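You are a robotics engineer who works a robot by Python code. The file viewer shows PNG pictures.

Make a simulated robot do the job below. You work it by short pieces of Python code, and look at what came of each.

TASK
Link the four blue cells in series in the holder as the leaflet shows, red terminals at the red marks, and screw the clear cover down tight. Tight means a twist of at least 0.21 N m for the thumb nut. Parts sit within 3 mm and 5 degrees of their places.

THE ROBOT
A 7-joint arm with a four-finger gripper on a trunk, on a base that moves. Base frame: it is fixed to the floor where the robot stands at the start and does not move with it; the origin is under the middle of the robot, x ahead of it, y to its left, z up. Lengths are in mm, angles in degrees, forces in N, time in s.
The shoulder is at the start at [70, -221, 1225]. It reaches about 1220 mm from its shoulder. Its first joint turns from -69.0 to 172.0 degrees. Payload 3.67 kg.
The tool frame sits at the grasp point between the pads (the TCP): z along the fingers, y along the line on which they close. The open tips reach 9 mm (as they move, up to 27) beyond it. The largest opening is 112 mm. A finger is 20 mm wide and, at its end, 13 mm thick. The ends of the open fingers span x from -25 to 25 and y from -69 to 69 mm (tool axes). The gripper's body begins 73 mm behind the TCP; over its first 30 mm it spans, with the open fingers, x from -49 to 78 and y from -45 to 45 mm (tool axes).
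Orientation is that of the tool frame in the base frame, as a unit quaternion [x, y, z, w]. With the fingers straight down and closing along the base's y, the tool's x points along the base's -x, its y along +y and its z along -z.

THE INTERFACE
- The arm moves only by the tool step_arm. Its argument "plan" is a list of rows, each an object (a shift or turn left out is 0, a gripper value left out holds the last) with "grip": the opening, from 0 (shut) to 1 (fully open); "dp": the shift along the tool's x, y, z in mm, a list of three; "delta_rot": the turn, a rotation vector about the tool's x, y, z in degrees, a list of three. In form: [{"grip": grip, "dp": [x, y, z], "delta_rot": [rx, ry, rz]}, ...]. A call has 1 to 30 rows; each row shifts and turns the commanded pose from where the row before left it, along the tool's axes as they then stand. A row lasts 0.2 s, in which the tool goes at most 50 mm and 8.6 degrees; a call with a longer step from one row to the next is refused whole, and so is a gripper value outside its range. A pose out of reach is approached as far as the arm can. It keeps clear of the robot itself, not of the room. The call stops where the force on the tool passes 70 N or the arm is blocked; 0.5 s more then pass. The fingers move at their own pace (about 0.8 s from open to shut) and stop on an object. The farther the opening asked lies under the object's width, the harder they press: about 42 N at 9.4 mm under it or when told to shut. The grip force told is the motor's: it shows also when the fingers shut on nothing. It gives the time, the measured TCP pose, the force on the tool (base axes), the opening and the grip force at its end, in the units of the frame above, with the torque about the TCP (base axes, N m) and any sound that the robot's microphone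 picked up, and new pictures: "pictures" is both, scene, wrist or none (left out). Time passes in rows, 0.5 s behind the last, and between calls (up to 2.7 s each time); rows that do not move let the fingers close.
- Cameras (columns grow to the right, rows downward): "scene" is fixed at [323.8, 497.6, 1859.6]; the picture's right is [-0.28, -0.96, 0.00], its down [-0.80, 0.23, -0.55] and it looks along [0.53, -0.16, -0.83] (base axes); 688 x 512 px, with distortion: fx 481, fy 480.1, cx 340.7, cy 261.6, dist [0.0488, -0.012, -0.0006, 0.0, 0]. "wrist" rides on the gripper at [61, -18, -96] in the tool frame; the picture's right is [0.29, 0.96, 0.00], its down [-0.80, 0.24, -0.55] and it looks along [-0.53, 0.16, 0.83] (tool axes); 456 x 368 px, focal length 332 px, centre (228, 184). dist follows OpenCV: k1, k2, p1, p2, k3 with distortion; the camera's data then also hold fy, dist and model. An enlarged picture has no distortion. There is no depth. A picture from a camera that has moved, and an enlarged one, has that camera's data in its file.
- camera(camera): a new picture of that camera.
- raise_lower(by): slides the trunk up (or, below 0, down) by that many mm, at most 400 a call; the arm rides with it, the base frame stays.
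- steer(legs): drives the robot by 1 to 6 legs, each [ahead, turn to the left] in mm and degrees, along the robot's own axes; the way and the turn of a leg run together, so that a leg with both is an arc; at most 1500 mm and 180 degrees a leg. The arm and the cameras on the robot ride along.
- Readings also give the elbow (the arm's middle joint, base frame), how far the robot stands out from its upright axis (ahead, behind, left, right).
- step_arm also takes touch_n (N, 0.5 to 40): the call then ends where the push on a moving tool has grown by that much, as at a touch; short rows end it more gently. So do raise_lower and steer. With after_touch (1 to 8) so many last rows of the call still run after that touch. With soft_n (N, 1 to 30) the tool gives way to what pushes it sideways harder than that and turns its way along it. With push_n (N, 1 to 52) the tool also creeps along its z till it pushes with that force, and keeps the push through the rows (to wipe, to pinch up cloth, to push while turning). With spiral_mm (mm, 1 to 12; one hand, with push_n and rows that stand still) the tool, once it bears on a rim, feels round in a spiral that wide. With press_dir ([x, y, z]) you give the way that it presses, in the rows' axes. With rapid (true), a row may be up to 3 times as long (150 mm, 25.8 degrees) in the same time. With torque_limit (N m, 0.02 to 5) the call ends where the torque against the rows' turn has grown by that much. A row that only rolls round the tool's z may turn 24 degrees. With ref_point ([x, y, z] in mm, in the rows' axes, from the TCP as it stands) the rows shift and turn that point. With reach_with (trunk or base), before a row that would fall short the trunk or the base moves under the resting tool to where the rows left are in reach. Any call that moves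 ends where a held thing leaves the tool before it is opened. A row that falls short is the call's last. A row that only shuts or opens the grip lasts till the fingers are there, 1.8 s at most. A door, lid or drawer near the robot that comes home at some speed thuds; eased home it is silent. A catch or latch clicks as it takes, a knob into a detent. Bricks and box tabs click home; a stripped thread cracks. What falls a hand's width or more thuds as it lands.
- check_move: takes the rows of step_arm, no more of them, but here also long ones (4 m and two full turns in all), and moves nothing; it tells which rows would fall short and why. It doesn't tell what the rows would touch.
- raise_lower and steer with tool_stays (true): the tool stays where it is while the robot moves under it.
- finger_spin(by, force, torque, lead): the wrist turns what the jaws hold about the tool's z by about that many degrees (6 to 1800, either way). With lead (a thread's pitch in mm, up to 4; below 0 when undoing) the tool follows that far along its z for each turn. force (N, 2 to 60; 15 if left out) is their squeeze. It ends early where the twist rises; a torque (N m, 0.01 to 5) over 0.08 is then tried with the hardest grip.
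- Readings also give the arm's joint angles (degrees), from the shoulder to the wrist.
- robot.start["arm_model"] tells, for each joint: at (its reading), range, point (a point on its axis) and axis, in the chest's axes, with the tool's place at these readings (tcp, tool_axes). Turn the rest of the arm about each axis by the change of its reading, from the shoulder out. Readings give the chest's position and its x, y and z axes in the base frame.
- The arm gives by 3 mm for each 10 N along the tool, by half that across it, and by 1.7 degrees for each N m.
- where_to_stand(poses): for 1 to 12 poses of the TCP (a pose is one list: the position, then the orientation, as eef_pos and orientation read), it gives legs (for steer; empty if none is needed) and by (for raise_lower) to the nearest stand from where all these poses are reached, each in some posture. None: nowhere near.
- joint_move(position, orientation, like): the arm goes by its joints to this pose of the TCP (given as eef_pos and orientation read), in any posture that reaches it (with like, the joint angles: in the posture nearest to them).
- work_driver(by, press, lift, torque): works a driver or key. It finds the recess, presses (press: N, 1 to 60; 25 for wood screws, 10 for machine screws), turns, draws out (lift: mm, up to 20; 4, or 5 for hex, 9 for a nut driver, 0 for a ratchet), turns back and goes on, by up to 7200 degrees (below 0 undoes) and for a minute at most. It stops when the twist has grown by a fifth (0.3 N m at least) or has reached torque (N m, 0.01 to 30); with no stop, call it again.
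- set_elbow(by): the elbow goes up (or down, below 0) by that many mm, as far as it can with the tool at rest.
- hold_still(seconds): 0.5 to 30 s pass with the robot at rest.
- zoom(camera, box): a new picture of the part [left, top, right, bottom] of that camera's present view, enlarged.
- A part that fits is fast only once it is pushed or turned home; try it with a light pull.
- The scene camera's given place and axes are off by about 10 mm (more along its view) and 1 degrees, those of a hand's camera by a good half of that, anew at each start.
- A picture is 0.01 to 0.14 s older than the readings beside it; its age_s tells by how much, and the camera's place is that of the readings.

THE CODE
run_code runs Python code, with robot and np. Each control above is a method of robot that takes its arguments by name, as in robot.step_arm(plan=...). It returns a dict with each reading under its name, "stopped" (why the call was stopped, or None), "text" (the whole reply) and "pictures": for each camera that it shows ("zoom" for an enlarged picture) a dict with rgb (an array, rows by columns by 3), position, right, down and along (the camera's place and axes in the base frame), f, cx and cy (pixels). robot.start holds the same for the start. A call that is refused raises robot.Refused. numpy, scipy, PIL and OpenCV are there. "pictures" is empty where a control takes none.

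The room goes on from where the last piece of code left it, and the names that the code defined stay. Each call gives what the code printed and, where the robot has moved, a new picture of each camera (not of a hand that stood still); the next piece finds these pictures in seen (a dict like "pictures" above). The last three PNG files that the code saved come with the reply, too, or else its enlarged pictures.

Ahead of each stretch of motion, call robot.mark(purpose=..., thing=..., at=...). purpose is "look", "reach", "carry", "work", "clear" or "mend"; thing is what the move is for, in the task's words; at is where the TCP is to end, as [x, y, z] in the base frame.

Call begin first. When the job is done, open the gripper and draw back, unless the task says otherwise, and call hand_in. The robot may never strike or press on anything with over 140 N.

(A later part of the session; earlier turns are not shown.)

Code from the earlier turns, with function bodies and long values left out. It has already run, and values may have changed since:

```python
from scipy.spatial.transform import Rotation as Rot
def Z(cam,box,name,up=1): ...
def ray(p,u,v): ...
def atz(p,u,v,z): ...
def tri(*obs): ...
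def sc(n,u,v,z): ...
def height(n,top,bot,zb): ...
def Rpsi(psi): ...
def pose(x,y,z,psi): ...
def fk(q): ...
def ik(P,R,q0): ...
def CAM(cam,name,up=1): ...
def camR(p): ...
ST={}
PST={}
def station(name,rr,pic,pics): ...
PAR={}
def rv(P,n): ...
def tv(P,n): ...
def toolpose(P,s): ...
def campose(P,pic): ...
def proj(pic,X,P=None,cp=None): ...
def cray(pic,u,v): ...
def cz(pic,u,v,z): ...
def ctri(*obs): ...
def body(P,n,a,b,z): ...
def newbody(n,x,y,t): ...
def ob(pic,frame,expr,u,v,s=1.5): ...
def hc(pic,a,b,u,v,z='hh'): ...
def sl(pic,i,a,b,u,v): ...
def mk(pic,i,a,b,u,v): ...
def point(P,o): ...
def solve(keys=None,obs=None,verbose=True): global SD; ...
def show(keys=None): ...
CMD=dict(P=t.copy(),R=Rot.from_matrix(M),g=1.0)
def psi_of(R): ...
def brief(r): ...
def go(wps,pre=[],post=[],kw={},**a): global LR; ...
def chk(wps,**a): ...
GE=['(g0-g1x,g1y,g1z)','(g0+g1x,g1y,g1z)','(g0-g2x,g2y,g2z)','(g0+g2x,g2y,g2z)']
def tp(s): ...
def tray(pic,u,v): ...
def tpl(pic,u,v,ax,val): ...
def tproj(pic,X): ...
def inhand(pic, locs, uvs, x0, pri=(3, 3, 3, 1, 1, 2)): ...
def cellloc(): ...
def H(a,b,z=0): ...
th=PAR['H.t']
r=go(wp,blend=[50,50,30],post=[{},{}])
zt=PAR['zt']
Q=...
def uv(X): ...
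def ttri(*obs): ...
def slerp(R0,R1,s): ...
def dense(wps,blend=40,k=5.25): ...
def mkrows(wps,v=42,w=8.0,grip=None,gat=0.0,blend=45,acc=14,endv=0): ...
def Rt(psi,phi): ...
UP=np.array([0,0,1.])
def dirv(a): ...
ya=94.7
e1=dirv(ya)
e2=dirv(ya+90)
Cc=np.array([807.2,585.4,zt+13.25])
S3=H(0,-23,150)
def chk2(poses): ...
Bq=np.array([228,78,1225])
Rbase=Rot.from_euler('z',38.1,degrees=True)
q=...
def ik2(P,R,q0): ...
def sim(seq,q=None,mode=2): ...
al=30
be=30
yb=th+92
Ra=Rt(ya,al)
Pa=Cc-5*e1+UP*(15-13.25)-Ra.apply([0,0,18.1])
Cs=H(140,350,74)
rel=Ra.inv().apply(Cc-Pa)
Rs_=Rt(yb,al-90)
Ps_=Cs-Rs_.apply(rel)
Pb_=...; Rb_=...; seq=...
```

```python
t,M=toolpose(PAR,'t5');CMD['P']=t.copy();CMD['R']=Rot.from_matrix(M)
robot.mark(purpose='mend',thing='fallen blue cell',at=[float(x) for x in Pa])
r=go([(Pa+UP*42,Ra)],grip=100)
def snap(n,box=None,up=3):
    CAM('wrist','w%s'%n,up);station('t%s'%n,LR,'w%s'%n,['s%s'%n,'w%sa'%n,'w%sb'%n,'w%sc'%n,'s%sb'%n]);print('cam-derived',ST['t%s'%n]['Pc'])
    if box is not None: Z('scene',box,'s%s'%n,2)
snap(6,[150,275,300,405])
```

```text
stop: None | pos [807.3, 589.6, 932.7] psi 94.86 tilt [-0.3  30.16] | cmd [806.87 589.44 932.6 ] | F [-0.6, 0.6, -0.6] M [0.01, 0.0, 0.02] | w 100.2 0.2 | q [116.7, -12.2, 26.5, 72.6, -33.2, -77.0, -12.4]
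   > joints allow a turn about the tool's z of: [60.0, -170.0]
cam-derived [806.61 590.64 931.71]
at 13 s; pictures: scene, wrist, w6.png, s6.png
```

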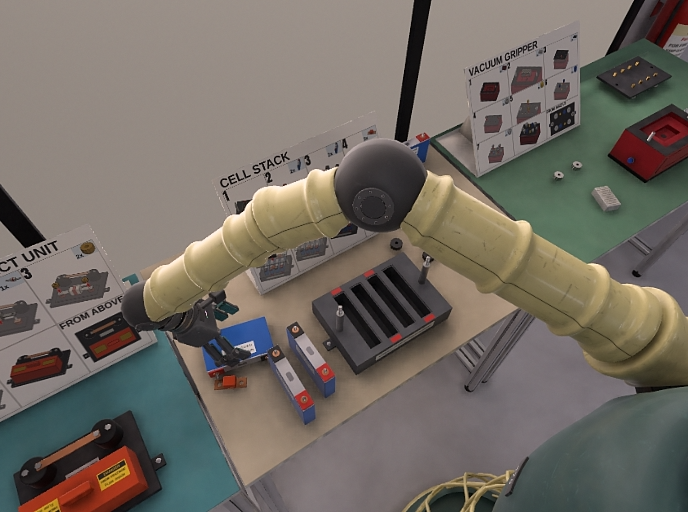

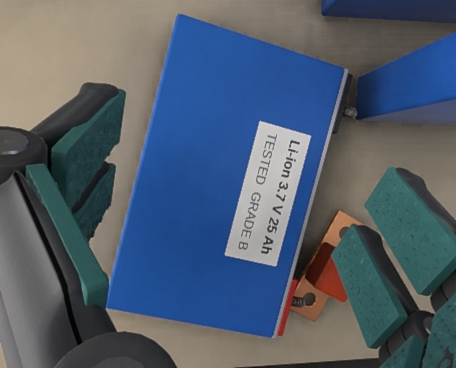

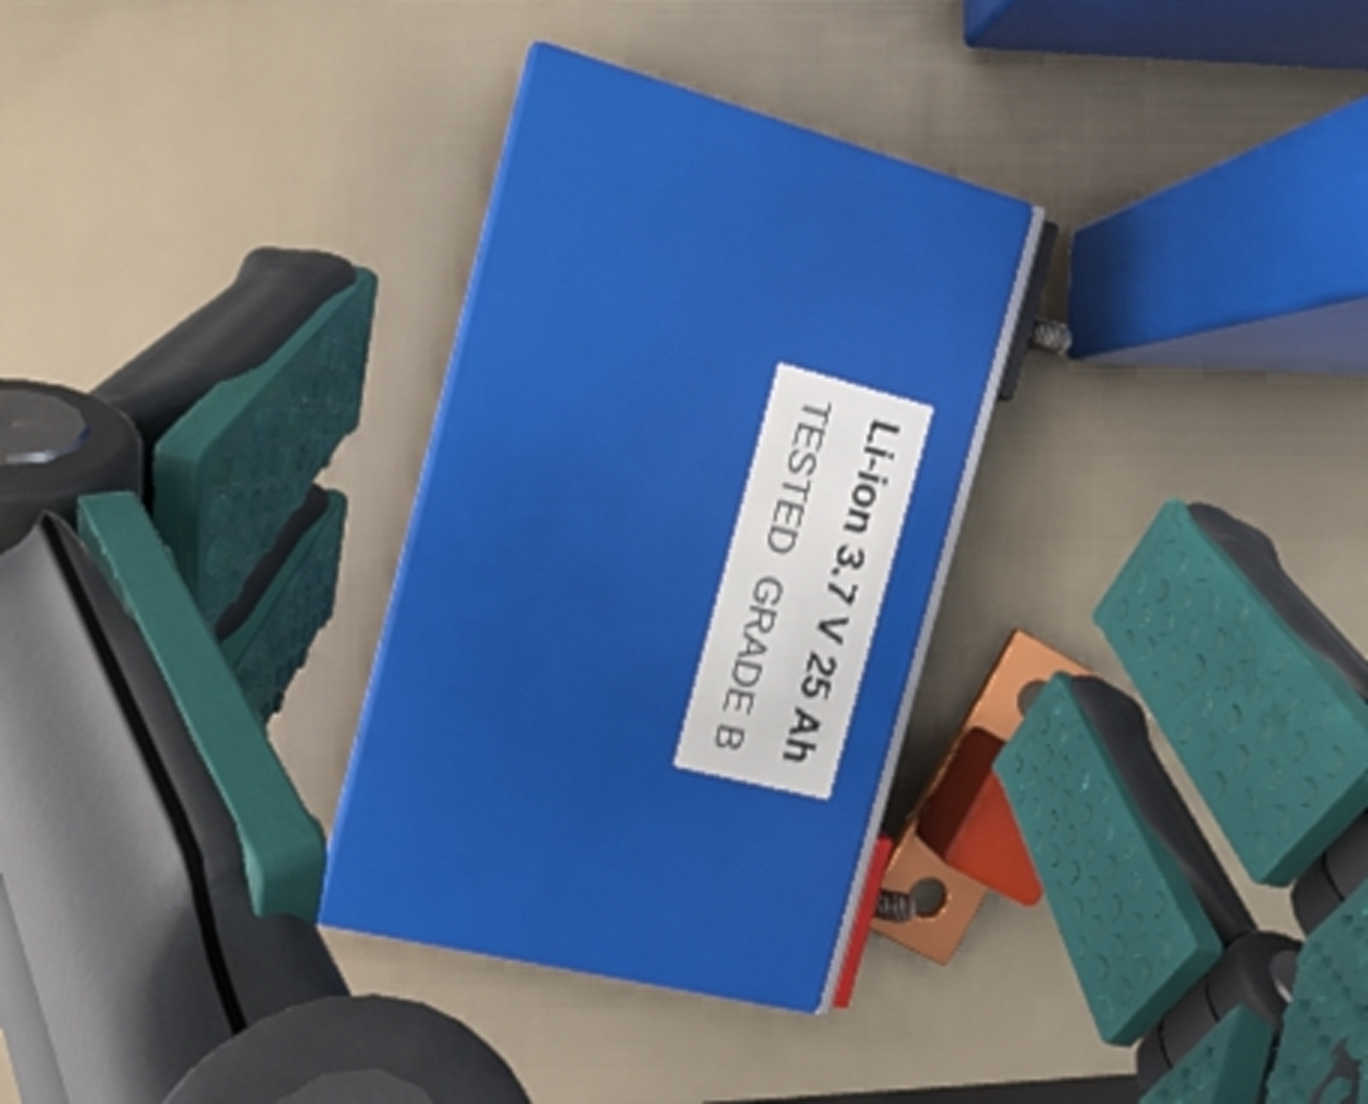

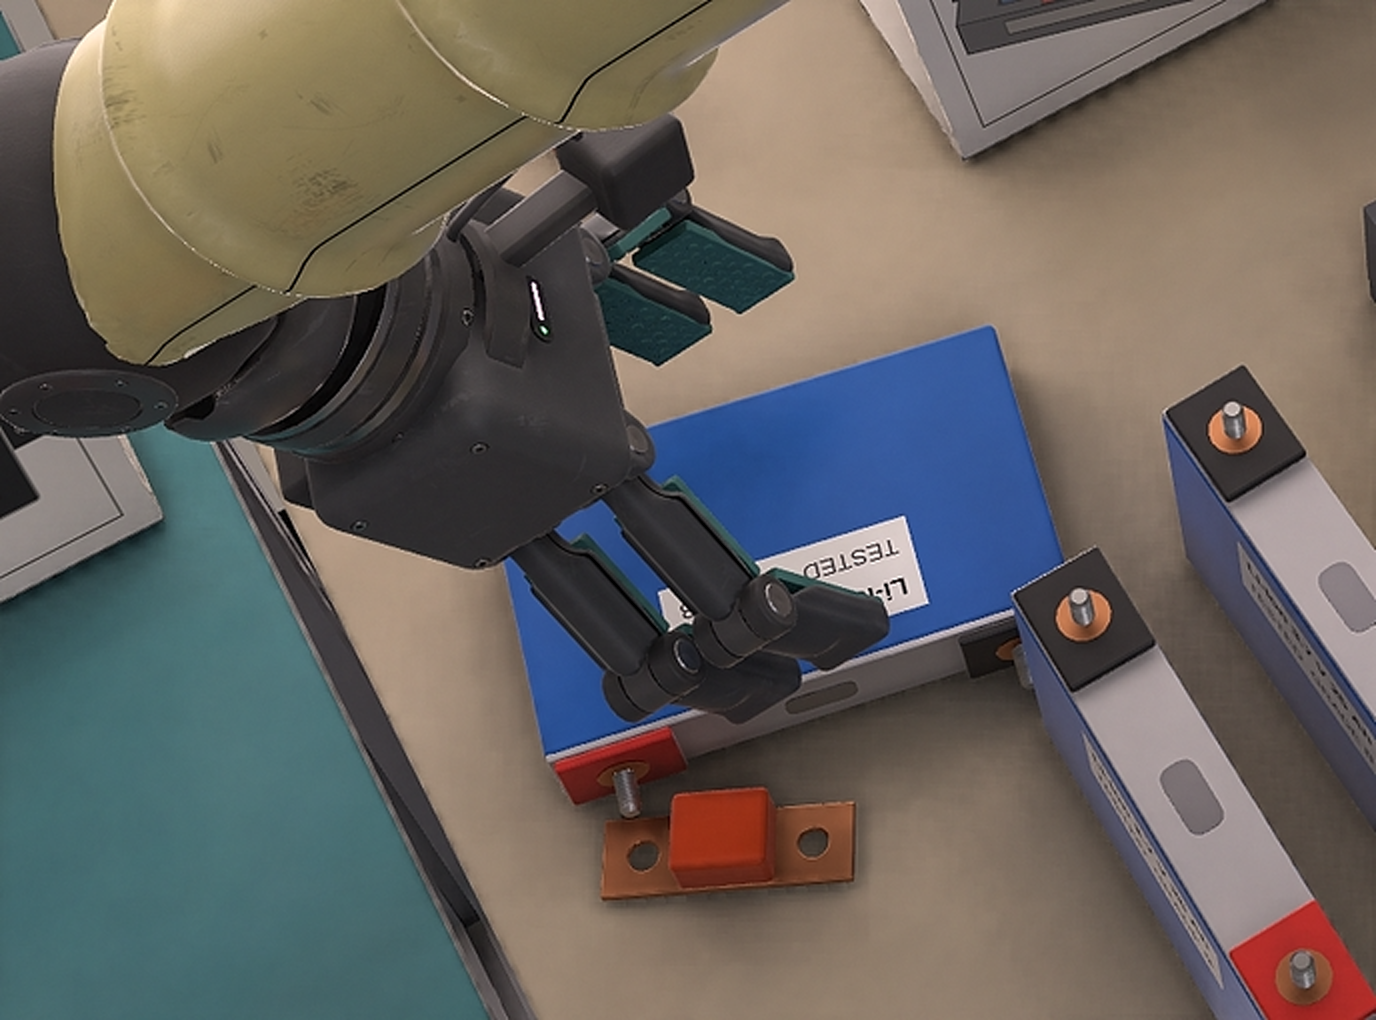

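```python
newbody('F',807,585,94.7);PAR.update(cl=73.5,ch=45.,cth=26.,lba=35.,lb0=10.,lb1=37.,fz100=15.)
for e,q in [('(-cl,-ch,cth)',(535,41)),('(-cl,ch,cth)',(1045,208)),('(cl,ch,cth)',(826,1014)),('(cl,-ch,cth)',(317,924))]: ob('w6','F',e,*q,s=3)
for e,q in [('(cl,-ch,cth)',(174,314)),('(-cl,-ch,cth)',(833,115)),('(cl,ch,cth)',(252,684))]: ob('s_fall','F',e,*q,s=3)
for e,q,q2 in [('(-lba,lb0,cth+0.4)',(779,363),(719,364)),('(-lba,lb1,cth+0.4)',(935,407),(749,478)),('(lba,lb1,cth+0.4)',(829,799),(424,580)),('(lba,lb0,cth+0.4)',(673,766),(397,463))]: ob('w6','F',e,*q);ob('s_fall','F',e,*q2)
ob('w6','L1','(pit/2,0,lt)',928,898);ob('w6','L1','(-la,-lb,lt)',1017,630);ob('w6','L1','(la,lb,lt)',946,966)
for e,q in zip(GE,[(360,525),(479,448),(483,564),(599,489)]): ob('s6','T',e,*q)
for e,q in [('(f1,-50,fz100)',(377,274)),('(f2,-50,fz100)',(358,426)),('(f1,50,fz100)',(1172,499)),('(f2,50,fz100)',(1092,618)),('(-f2,50,fz100)',(1055,673)),('(-f1,50,fz100)',(993,766))]: ob('w6','T',e,*q,s=3)
for e,q in [('(f1,-50,fz100)',(794,277)),('(f2,-50,fz100)',(741,314)),('(-f2,-50,fz100)',(711,330)),('(-f1,-50,fz100)',(658,365))]: ob('s6','T',e,*q,s=2)
solve();show(['zt','wc.0','wc.1','wc.2','F.x','F.y','F.t','cl','ch','cth','fz','fz100','fz50','cv','H.x','H.y','H.t']);tp('t6')
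print('block corner',[((cz('s_fall',*q,zt+20)-Cc)@np.array([e1,e2]).T) for q in [(418,727),(538,717)]],ctri(('s_fall',417,812),('w6',1034,906)))
```

```text
rms 0.54
zt=859.65±1.12; wc.0=7.32±0.26; wc.1=-9.29±0.20; wc.2=0.24±0.93; F.x=806.81±0.45; F.y=585.81±0.44; F.t=94.68±0.14; cl=73.32±0.26; ch=44.67±0.24; cth=25.36±0.78; fz=8.39±0.85; fz100=13.88±0.91; fz50=25.64±0.99; cv=90.40±0.73; H.x=805.78±0.36; H.y=253.58±0.36; H.t=17.89±0.07
t6 [806.66 590.38 932.76] psi 94.77 tilt [-0.26 30.17] cmd [806.87 589.44 932.6 ] 94.70
block corner [array([44.05, 63.6 ]), array([20.08, 69.7 ])] (array([722.12, 626.87, 879.76]), [0.25, 0.25])
at 13 s; pictures: none, as the robot has not moved
```

```python
zt=PAR['zt'];Cc=np.array([PAR['F.x'],PAR['F.y'],zt+13]);Pa=Cc-5.5*e1+UP*(15.3-13)-Ra.apply([0,0,18.1])
r=go([(Pa,Ra)],v=20,acc=8,post=[dict(grip=78/112),{},{}])
if not r['stopped'] and r['gripper_force']>30:
    CAM('wrist','w7pre',2)
    r=go([(Pa+UP*13-e2*4,Ra)],v=6,acc=4,post=[{},{},{}])
snap(7,[150,275,300,405])
```

```text
stop: None | pos [806.8, 589.9, 890.8] psi 94.79 tilt [-0.02 29.94] | cmd [806.52 589.35 890.63] | F [1.3, -0.1, -0.1] M [0.43, 0.25, -0.07] | w 91.3 42.1 | q [113.3, -12.7, 25.7, 71.5, -34.4, -75.0, -11.5]
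   > mean force: [-0.05, -0.01, 0.71]
   > joints allow a turn about the tool's z of: [60.0, -170.0]
stop: None | pos [810.5, 589.3, 902.4] psi 94.81 tilt [-0.11 30.02] | cmd [810.51 589.68 903.63] | F [0.1, -0.2, -7.6] M [0.05, -0.01, 0.01] | w 91.3 41.7 | q [114.2, -12.4, 25.8, 71.4, -34.1, -75.7, -12.0]
   > mean force: [0.01, 0.04, -6.87]
   > joints allow a turn about the tool's z of: [60.0, -170.0]
cam-derived [810.65 590.88 903.44]
at 17 s; pictures: scene, wrist, w7pre.png, w7.png, s7.png
```

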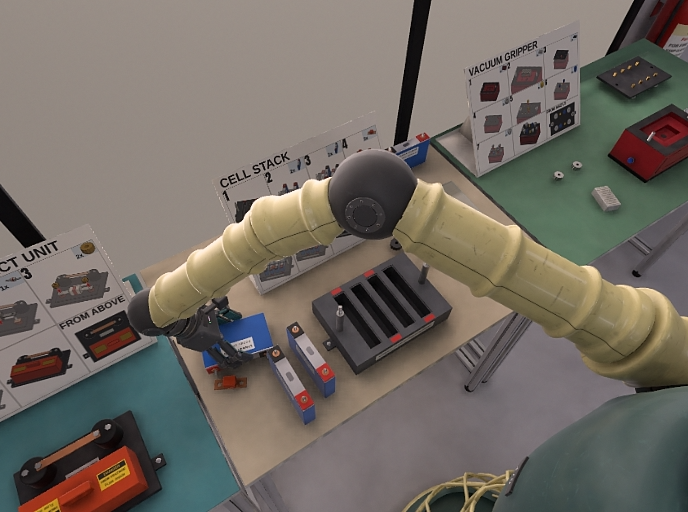

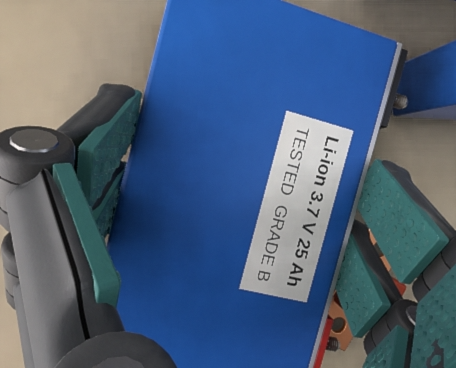

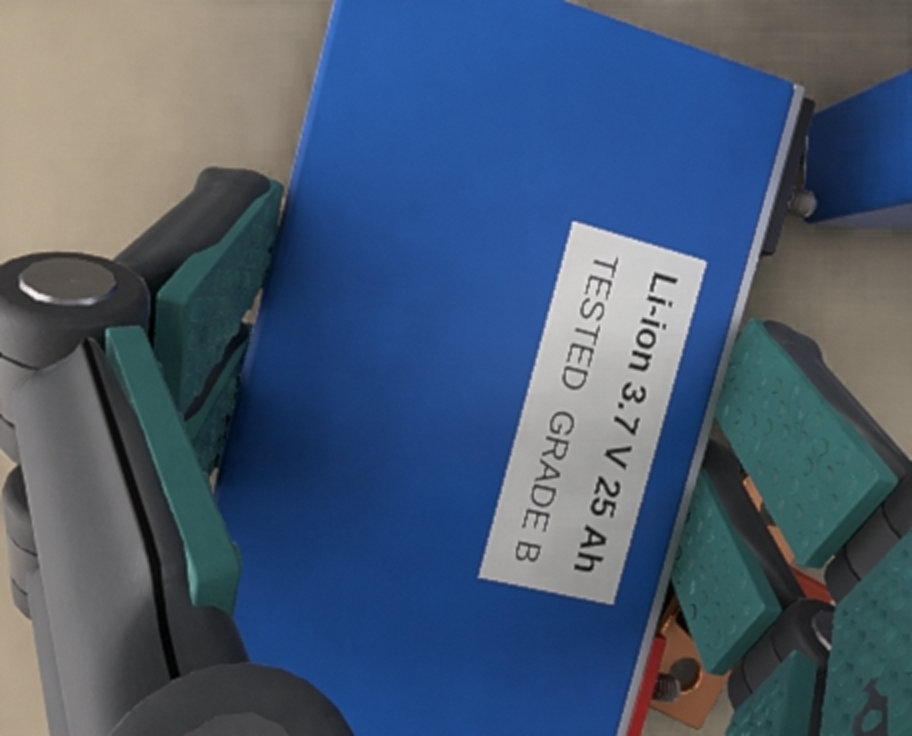

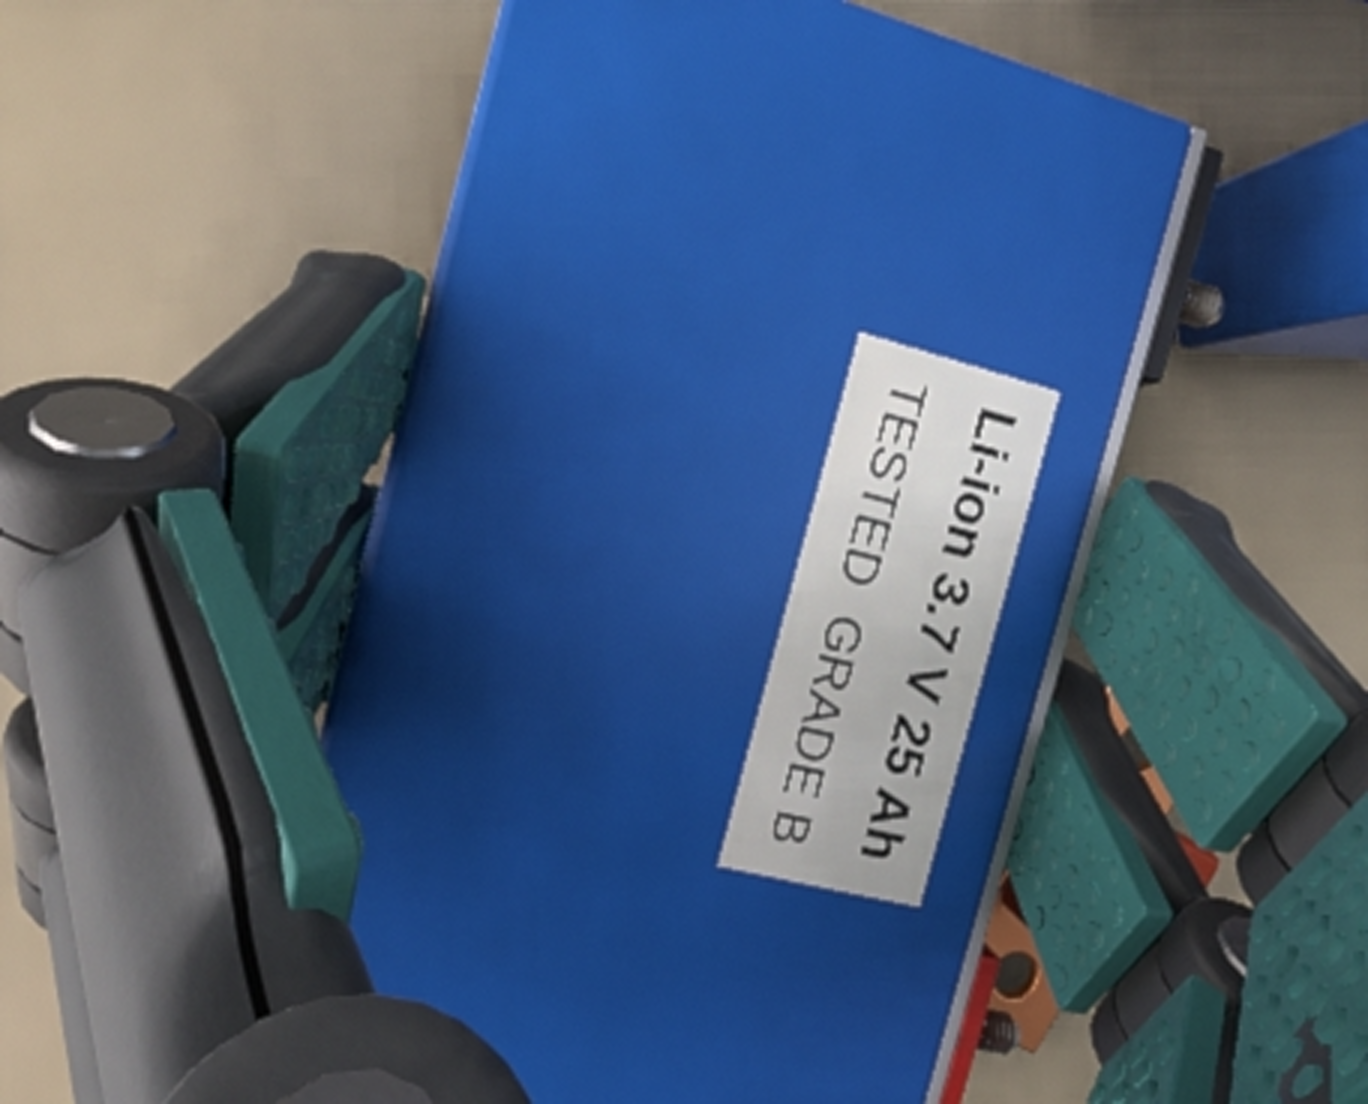

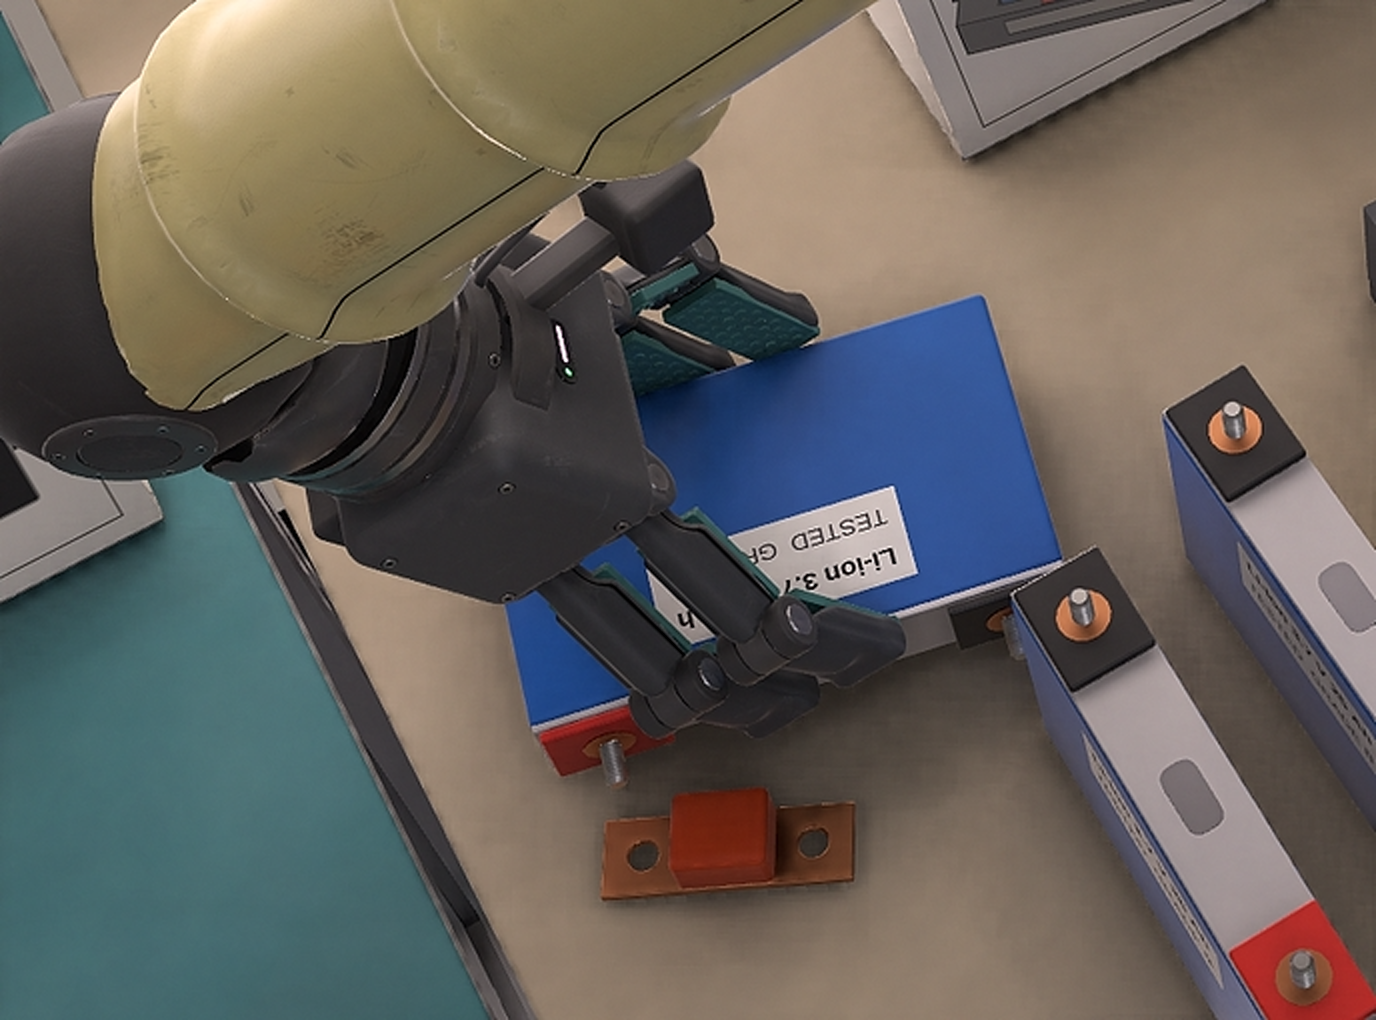

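```python
def labloc(): 
    P=PAR;z=13.25+0.4
    return [(-P['lba'],P['lb0'],z),(-P['lba'],P['lb1'],z),(P['lba'],P['lb1'],z),(P['lba'],P['lb0'],z),(-P['cl'],P['ch'],13.25)]
rel=Ra.inv().apply(Cc-Pa);print(rel)
x=inhand('w7',labloc(),[(859,332),(1061,392),(920,907),(717,866),(1207,129)],[*rel,0,-30,0],pri=(2,2,2,0.5,0.5,0.5))
yb=th+92;Cs=H(140,350,74);C0=CMD['P']+Ra.apply(rel)
wp=[]
for k in range(1,7):
    s=k/6;a=np.radians(90*s);R=Rt(ya+(yb-ya)*s,30-90*s)
    c=C0+(Cs-C0)*min(1,s*1.2);c[2]=zt+74*np.sin(a)+13.25*np.cos(a)+(13 if k<6 else 9)
    wp.append((c-R.apply(rel),R))
chk(wp,v=25,w=5,acc=8)
r=go(wp,v=25,w=5,acc=8,post=[{},{}]);print(r['elbow'])
snap(8,[180,265,310,385])
```

```text
[-5.91  0.   17.34]
inhand [ -6.32   0.34  18.26   0.04 -30.06  -0.  ] res [-0.1 -0.2 -0.2  0.1 -0.1  0.1  0.2  0.   0.2 -0. ]
21 every row is in reach
stop: None | pos [837.9, 613.1, 945.6] psi 109.88 tilt [  0.03 -60.16] | cmd [837.63 612.76 946.2 ] | F [0.0, 0.1, -7.5] M [-0.12, -0.02, -0.01] | w 91.3 42.1 | q [92.9, 37.5, 66.9, 98.9, -45.2, -12.8, -50.5]
   > mean force: [-0.01, 0.02, -6.81]
   > joints allow a turn about the tool's z of: [320.0, -140.0]
[938.0, -16.3, 1233.9]
cam-derived [837.49 614.37 945.24]
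at 23 s; pictures: scene, wrist, w8.png, s8.png
```

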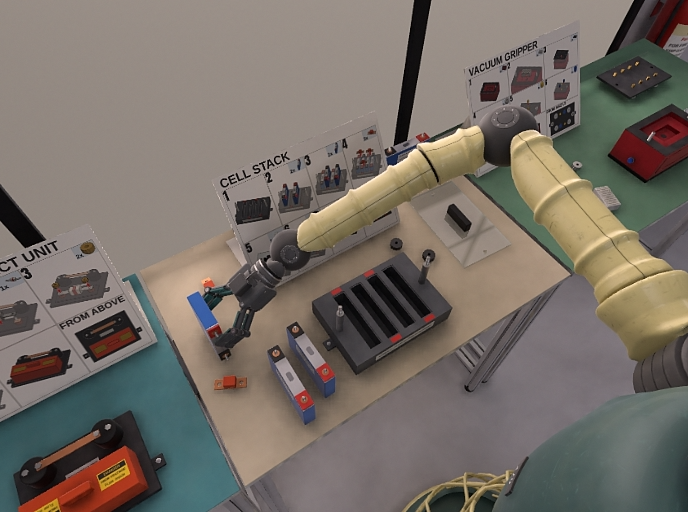

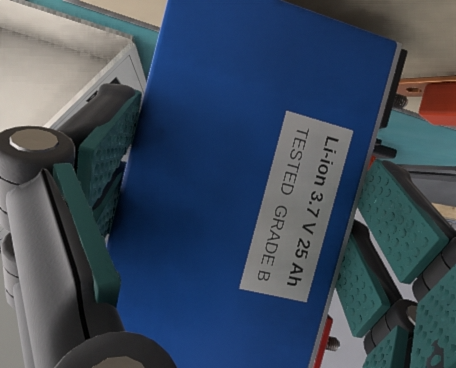

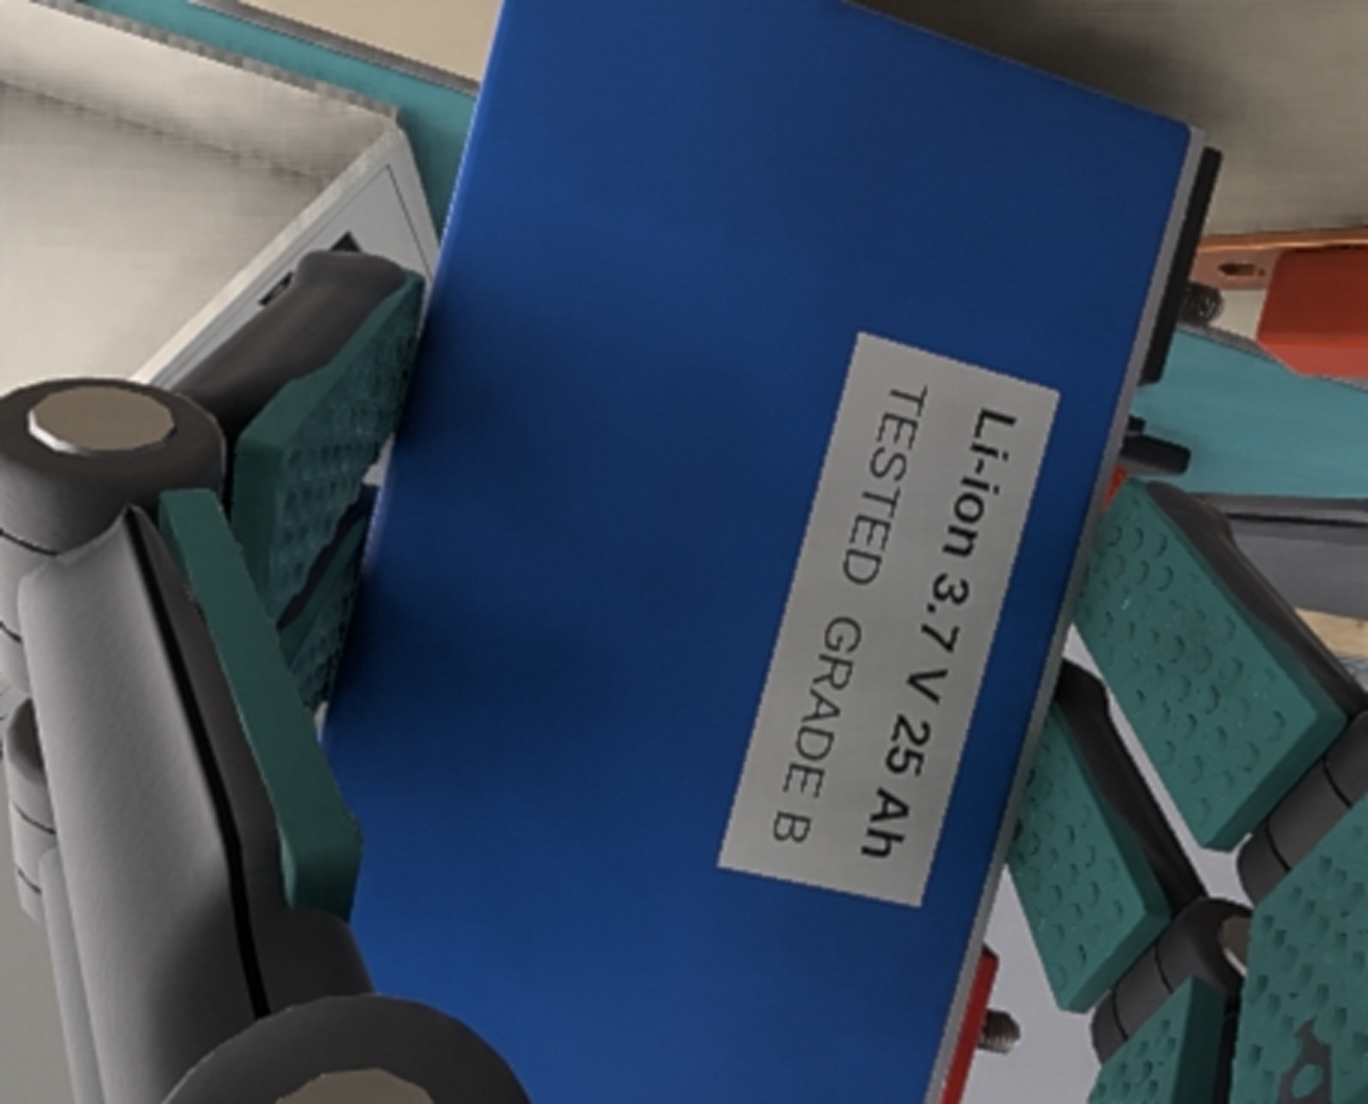

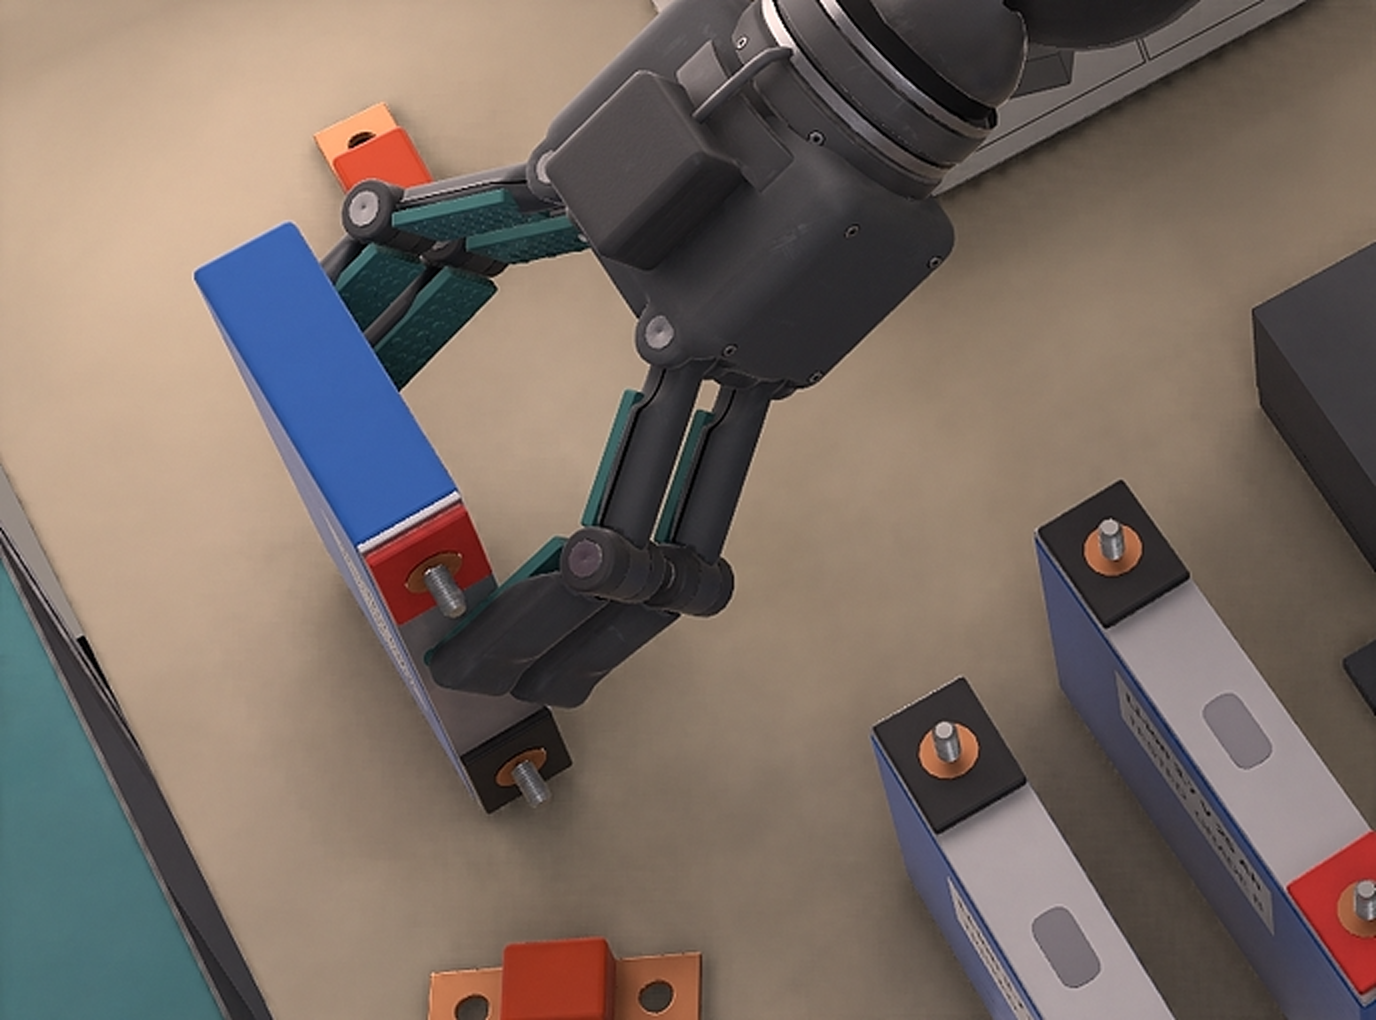

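```python
Pk=CMD['P'].copy()
r=go([(Pk-UP*12,CMD['R'])],v=2,acc=2,kw=dict(touch_n=5))
be=30
Rb_=Rt(yb-90,be-90);Rf=Rt(th,be)
Pb_=Cs+dirv(yb+90)*(45.5-22)-Rb_.apply([0,0,26.5])
Rs_=CMD['R'];Ps_=CMD['P']
for mids in [[(H(110,290,190),Rt(95,-10)),(H(20,320,170),Rt(30,-5)*Rot.from_euler('x',25,degrees=True))],[(H(100,280,180),Rt(90,-10)),(H(20,320,170),Rt(10,-20))]]:
    seq=[(Ps_-Rs_.apply([0,0,50]),Rs_)]+mids+[(Pb_-Rb_.apply([0,0,60]),Rb_),(Pb_,Rb_),(Pb_+UP*60,Rf),(S3,Rf)]
    chk2(seq);sim(seq)
```

```text
stop: stopped in row 7: the force on the tool changed by as much as was asked; the commanded pose now lies on the row's line, as far along as the tool got | pos [838.5, 614.8, 936.4] psi 109.97 tilt [  0.04 -59.98] | cmd [838.5 614.8 936.4] | F [-0.6, -0.2, -5.5] M [-0.08, -0.07, 0.03] | w 91.3 41.9 | q [92.1, 37.4, 67.2, 98.6, -45.2, -12.8, -51.2]
   > joints allow a turn about the tool's z of: [320.0, -140.0]
   > stopped in row 7: the force on the tool changed by as much as was asked; the commanded pose now lies on the row's line, as far along as the tool got
every row is in reach
[ 94.  42.  67. 102. -45. -15. -52.] max q6 -13 wrist [150.  99.] 213 elbow [  33. -338.] 379
[133.   9.  34.  99. -38. -40. -11.] max q6 -13 wrist [101. 253.] 408 elbow [-66. -95.] 696
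[143. -28.  19.  95. -16. -54.  51.] max q6 -38 wrist [-17. 408.] 370 elbow [-268.  171.] 705
[161. -76.   8. 113.  -4.   5.  89.] max q6 5 wrist [-150.  340.] 228 elbow [-568.  327.] 467
[133. -75. -19. 107.  -2.   6.  87.] max q6 6 wrist [-98. 342.] 198 elbow [-516.  340.] 438
[118.   1.  33.  73.  -9. -74.  48.] max q6 4 wrist [204. 348.] 339 elbow [-24.   4.] 586
[140.  28.  14. 116. -23. -59.  39.] max q6 -59 wrist [111. -23.] 342 elbow [ -78. -283.] 700
every row is in reach
[ 94.  42.  67. 102. -45. -15. -52.] max q6 -13 wrist [150.  99.] 213 elbow [  33. -338.] 379
[135.   7.  30. 101. -35. -36.  -7.] max q6 -12 wrist [ 88. 244.] 398 elbow [-81. -83.] 709
[151. -30.  17. 108.  -2. -24.  62.] max q6 -21 wrist [-55. 330.] 378 elbow [-328.  165.] 739
[161. -75.   8. 113.   7.   5.  77.] max q6 5 wrist [-150.  340.] 228 elbow [-564.  327.] 473
[135. -74. -17. 107.   8.   6.  76.] max q6 6 wrist [-98. 342.] 198 elbow [-511.  340.] 446
[121.  -3.  27.  73.  -2. -73.  43.] max q6 4 wrist [204. 348.] 339 elbow [-44.  31.] 602
[142.  21.   9. 116. -15. -57.  31.] max q6 -57 wrist [111. -23.] 342 elbow [ -90. -232.] 727
at 25 s; pictures: scene, wrist
```

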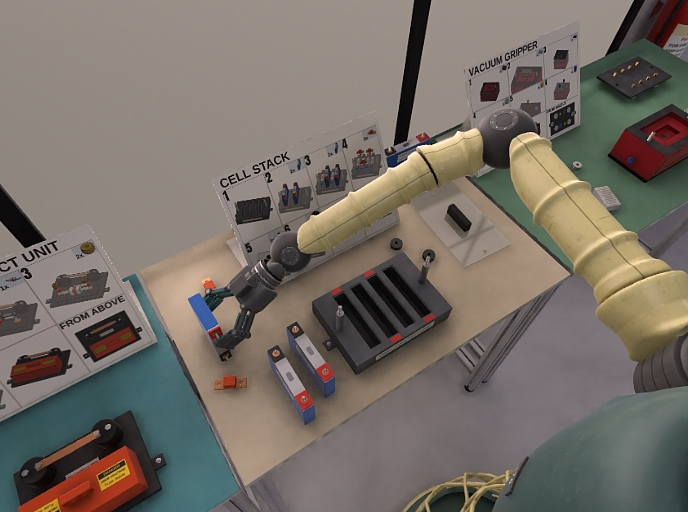

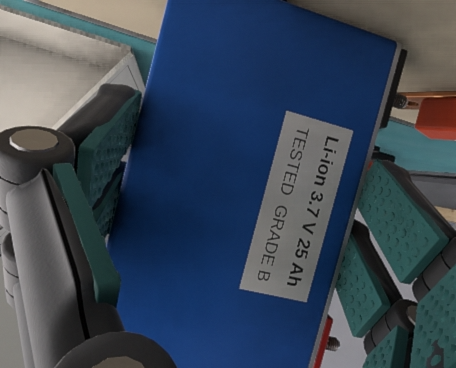

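```python
CMD['P']=np.array([Pk[0],Pk[1],936.4])
def go(wps,pre=[],post=[],kw={},**a):
    global LR
    P0=CMD['P'].copy();rows,P,R=mkrows(wps,**a);rows=pre+rows+post
    for i in range(0,len(rows),30):
        r=robot.step_arm(plan=rows[i:i+30],**kw)
        if r['stopped']:break
    m=np.array(r['eef_pos'])
    if r['stopped'] and "row's line" in r['stopped']:
        d=(P-P0)/np.linalg.norm(P-P0);CMD['P']=P0+d*np.dot(m-P0,d);CMD['R']=R
    elif r['stopped'] or 'push_n' in kw or 'soft_n' in kw: CMD['P']=m;CMD['R']=Rot.from_quat(r['orientation'])
    else: CMD['P']=P;CMD['R']=R
    LR=r;brief(r);return r
Ps_=CMD['P']-UP*0.8
pre=[dict(dp=[float(x) for x in Rs_.inv().apply(-UP*0.8)]),dict(grip=106/112)];CMD['P']=Ps_
r=go([(Ps_-Rs_.apply([0,0,55]),Rs_),(H(100,275,175),Rt(90,-10)),(H(20,320,170),Rt(15,-15)),(Pb_-Rb_.apply([0,0,62]),Rb_)],pre=pre,blend=[22,45,45],grip=50,gat=0.35,acc=12)
print(r['elbow']);snap(9,[170,285,300,410])
```

```text
stop: None | pos [738.6, 595.3, 979.2] psi 19.28 tilt [ -0.65 -60.01] | cmd [737.35 595.58 977.9 ] | F [-0.3, 0.2, -0.6] M [0.02, 0.02, 0.01] | w 49.6 0.1 | q [122.0, -6.7, 42.5, 112.9, -123.1, -76.6, 147.0]
   > joints allow a turn about the tool's z of: [70.0, -60.0]
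[721.0, 289.7, 1475.6]
cam-derived [737.99 595.89 978.97]
at 33 s; pictures: scene, wrist, w9.png, s9.png
```

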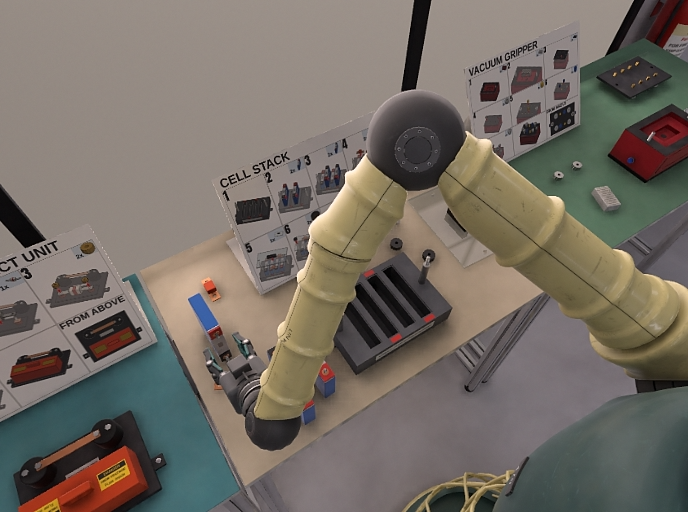

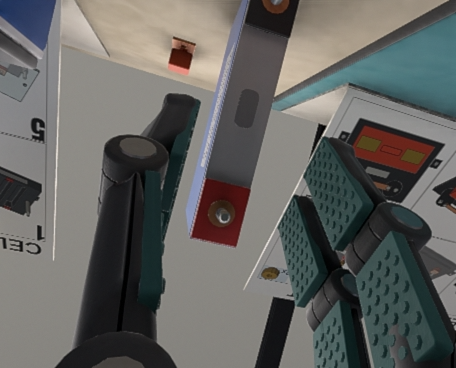

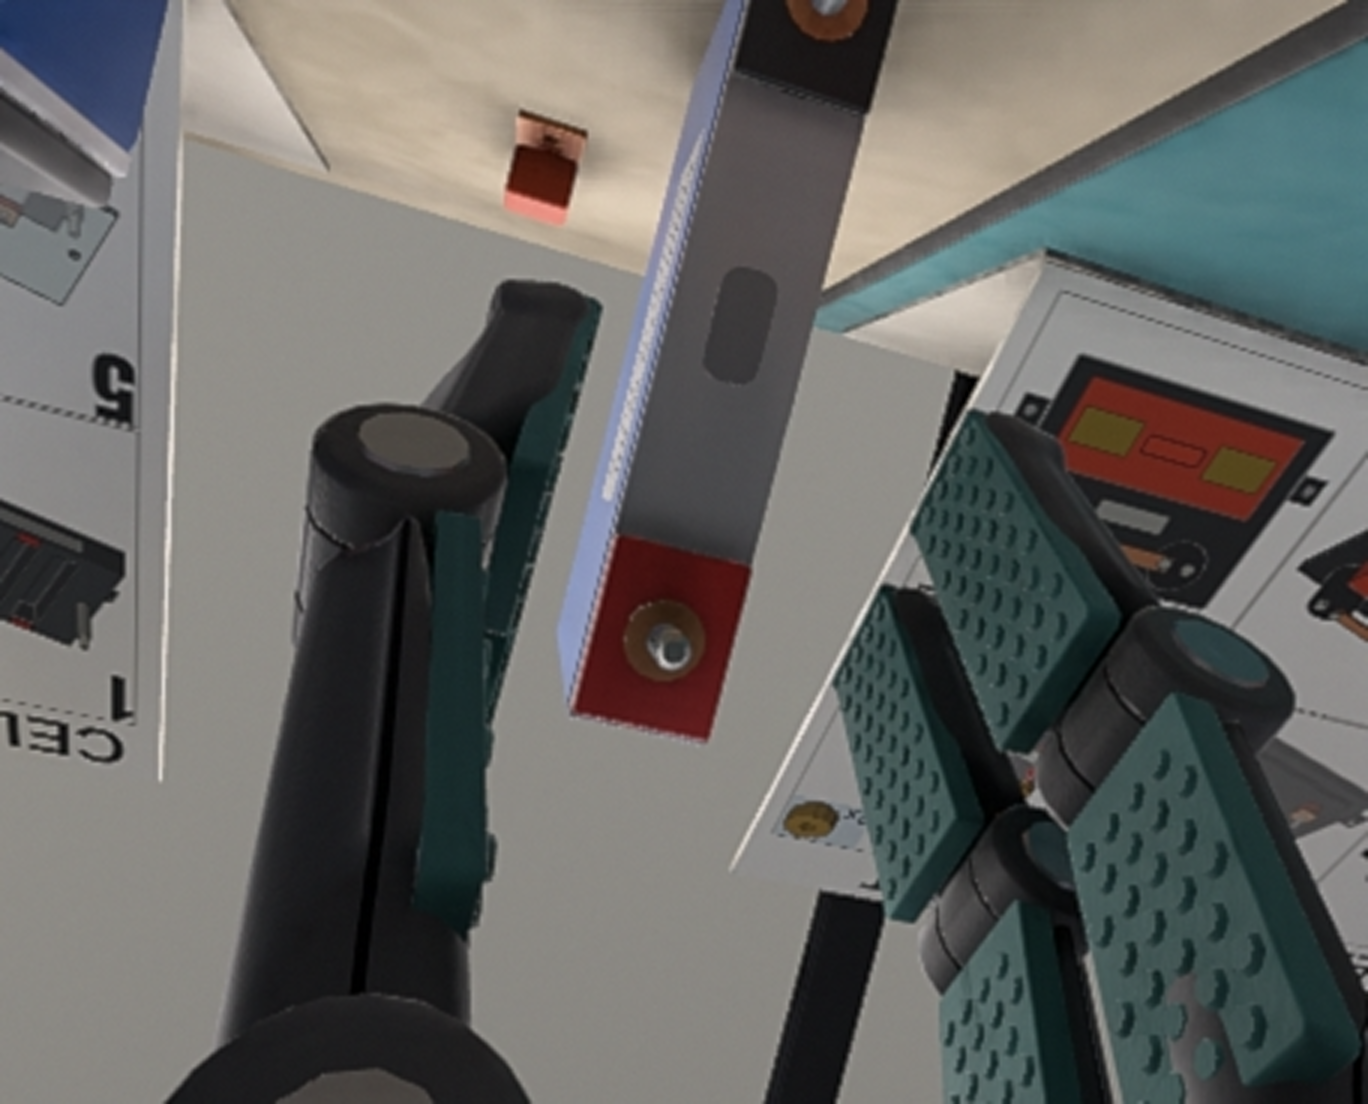

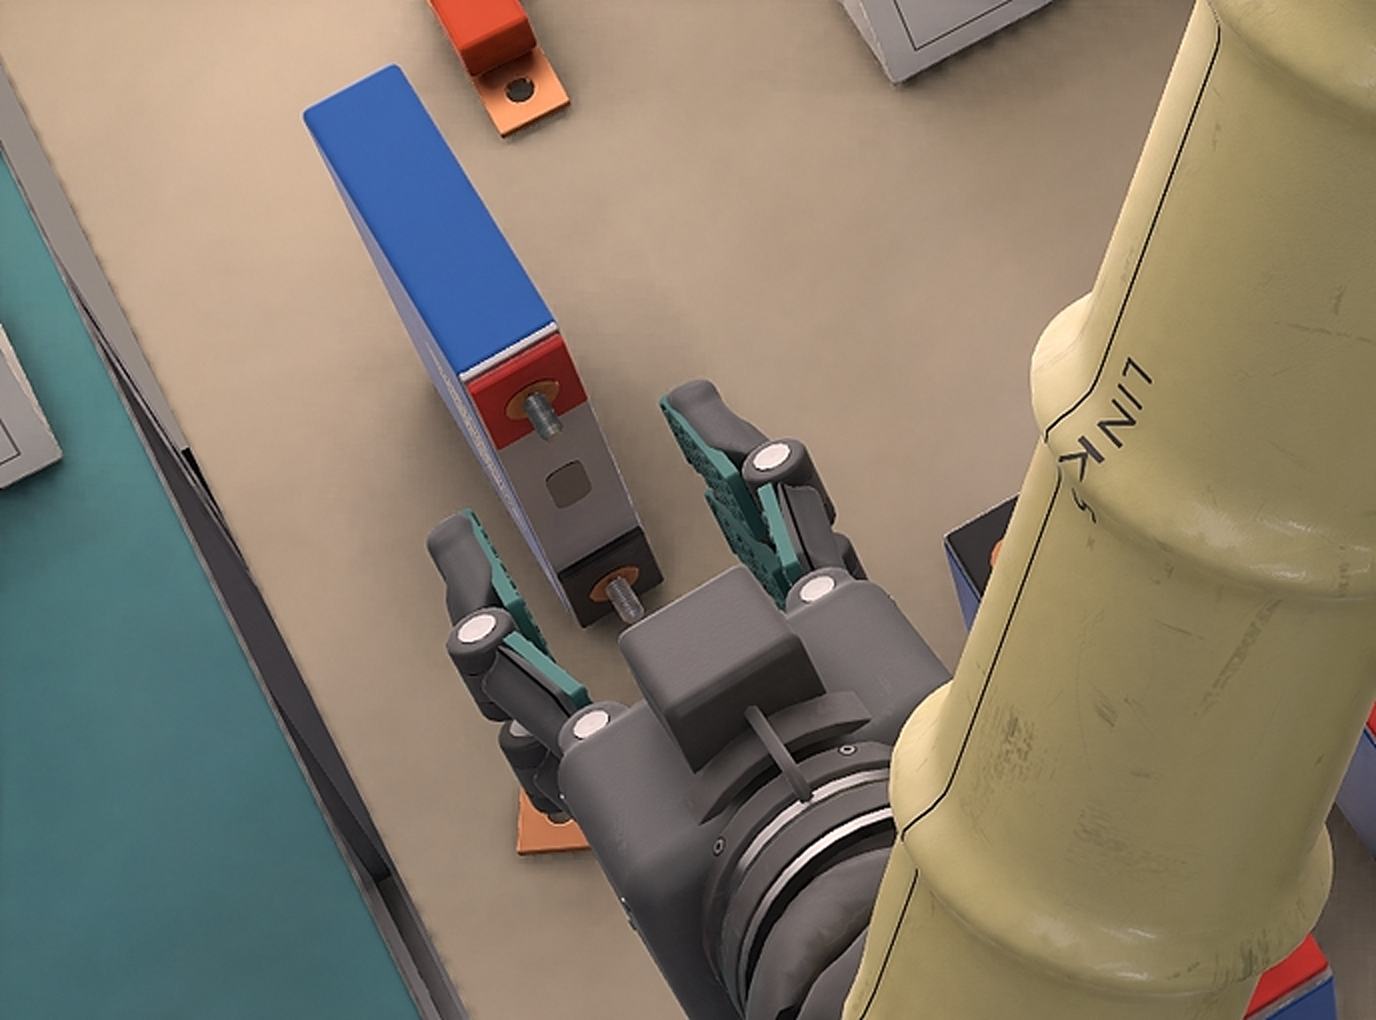

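```python
newbody('U',Cs[0],Cs[1],yb+90)
UE=['(cw-45.3,0,74+ct)','(cw-45.3,0,74-ct)','(cs-45.3,0,74+ct)','(cs-45.3,0,74-ct)','(cv-45.3,0,74)']
for e,q in zip(UE,[(664,641),(828,3),(673,653),None,(741,325)]):
    if q: ob('w9','U',e,*q,s=2 if q[1]>10 else 4)
for e,q in zip(UE,[(533,400),(616,584),(552,427),(634,613),(566,484)]): ob('s9','U',e,*q,s=2)
ob('s9','U','(-45,0,148)',350,86,s=2);ob('s9','U','(45.2,0,148)',508,353,s=2)
ob('s9','T','(-f1,fy50,fz50)',470,508,s=2);ob('s9','T','(-f1,-fy50,fz50)',660,401,s=2)
ob('w9','L2','(-la,-lb,lt)',518,117,s=2);ob('w9','L2','(-la,lb,lt)',586,136,s=2)
solve();show(['zt','wc.0','wc.1','wc.2','U.x','U.y','U.t','cv','H.x','H.y','H.t']);t,M=tp('t9');print(Cs,yb+90)
print('tool y',M[:,1].round(4).tolist(),'cmd',CMD['R'].apply([0,1,0]).round(4).tolist(),'cell n',dirv(PAR['U.t']-90).round(4).tolist())
Cu=np.array([PAR['U.x'],PAR['U.y'],PAR['zt']+74]);print('cell centre in tool',M.T@(Cu-t))
```

```text
rms 0.57
  out s9 U (cs-45.3,0,74+ct) [1.3 6.6]
zt=860.37±0.70; wc.0=7.37±0.25; wc.1=-9.29±0.20; wc.2=-0.54±0.72; U.x=831.52±0.60; U.y=629.81±0.48; U.t=199.70±0.33; cv=90.47±0.40; H.x=805.82±0.35; H.y=253.53±0.34; H.t=17.86±0.06
t9 [737.42 595.99 979.11] psi 19.30 tilt [ -0.63 -59.95] cmd [737.35 595.58 977.9 ] 19.90
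[831.51 629.67 933.65] 199.8991655085659
tool y [-0.3404, 0.9403, 0.0061] cmd [-0.3404, 0.9403, 0.0] cell n [-0.3372, 0.9415, 0.0]
cell centre in tool [-11.34  -0.5  108.96]
at 33 s; pictures: none, as the robot has not moved
```

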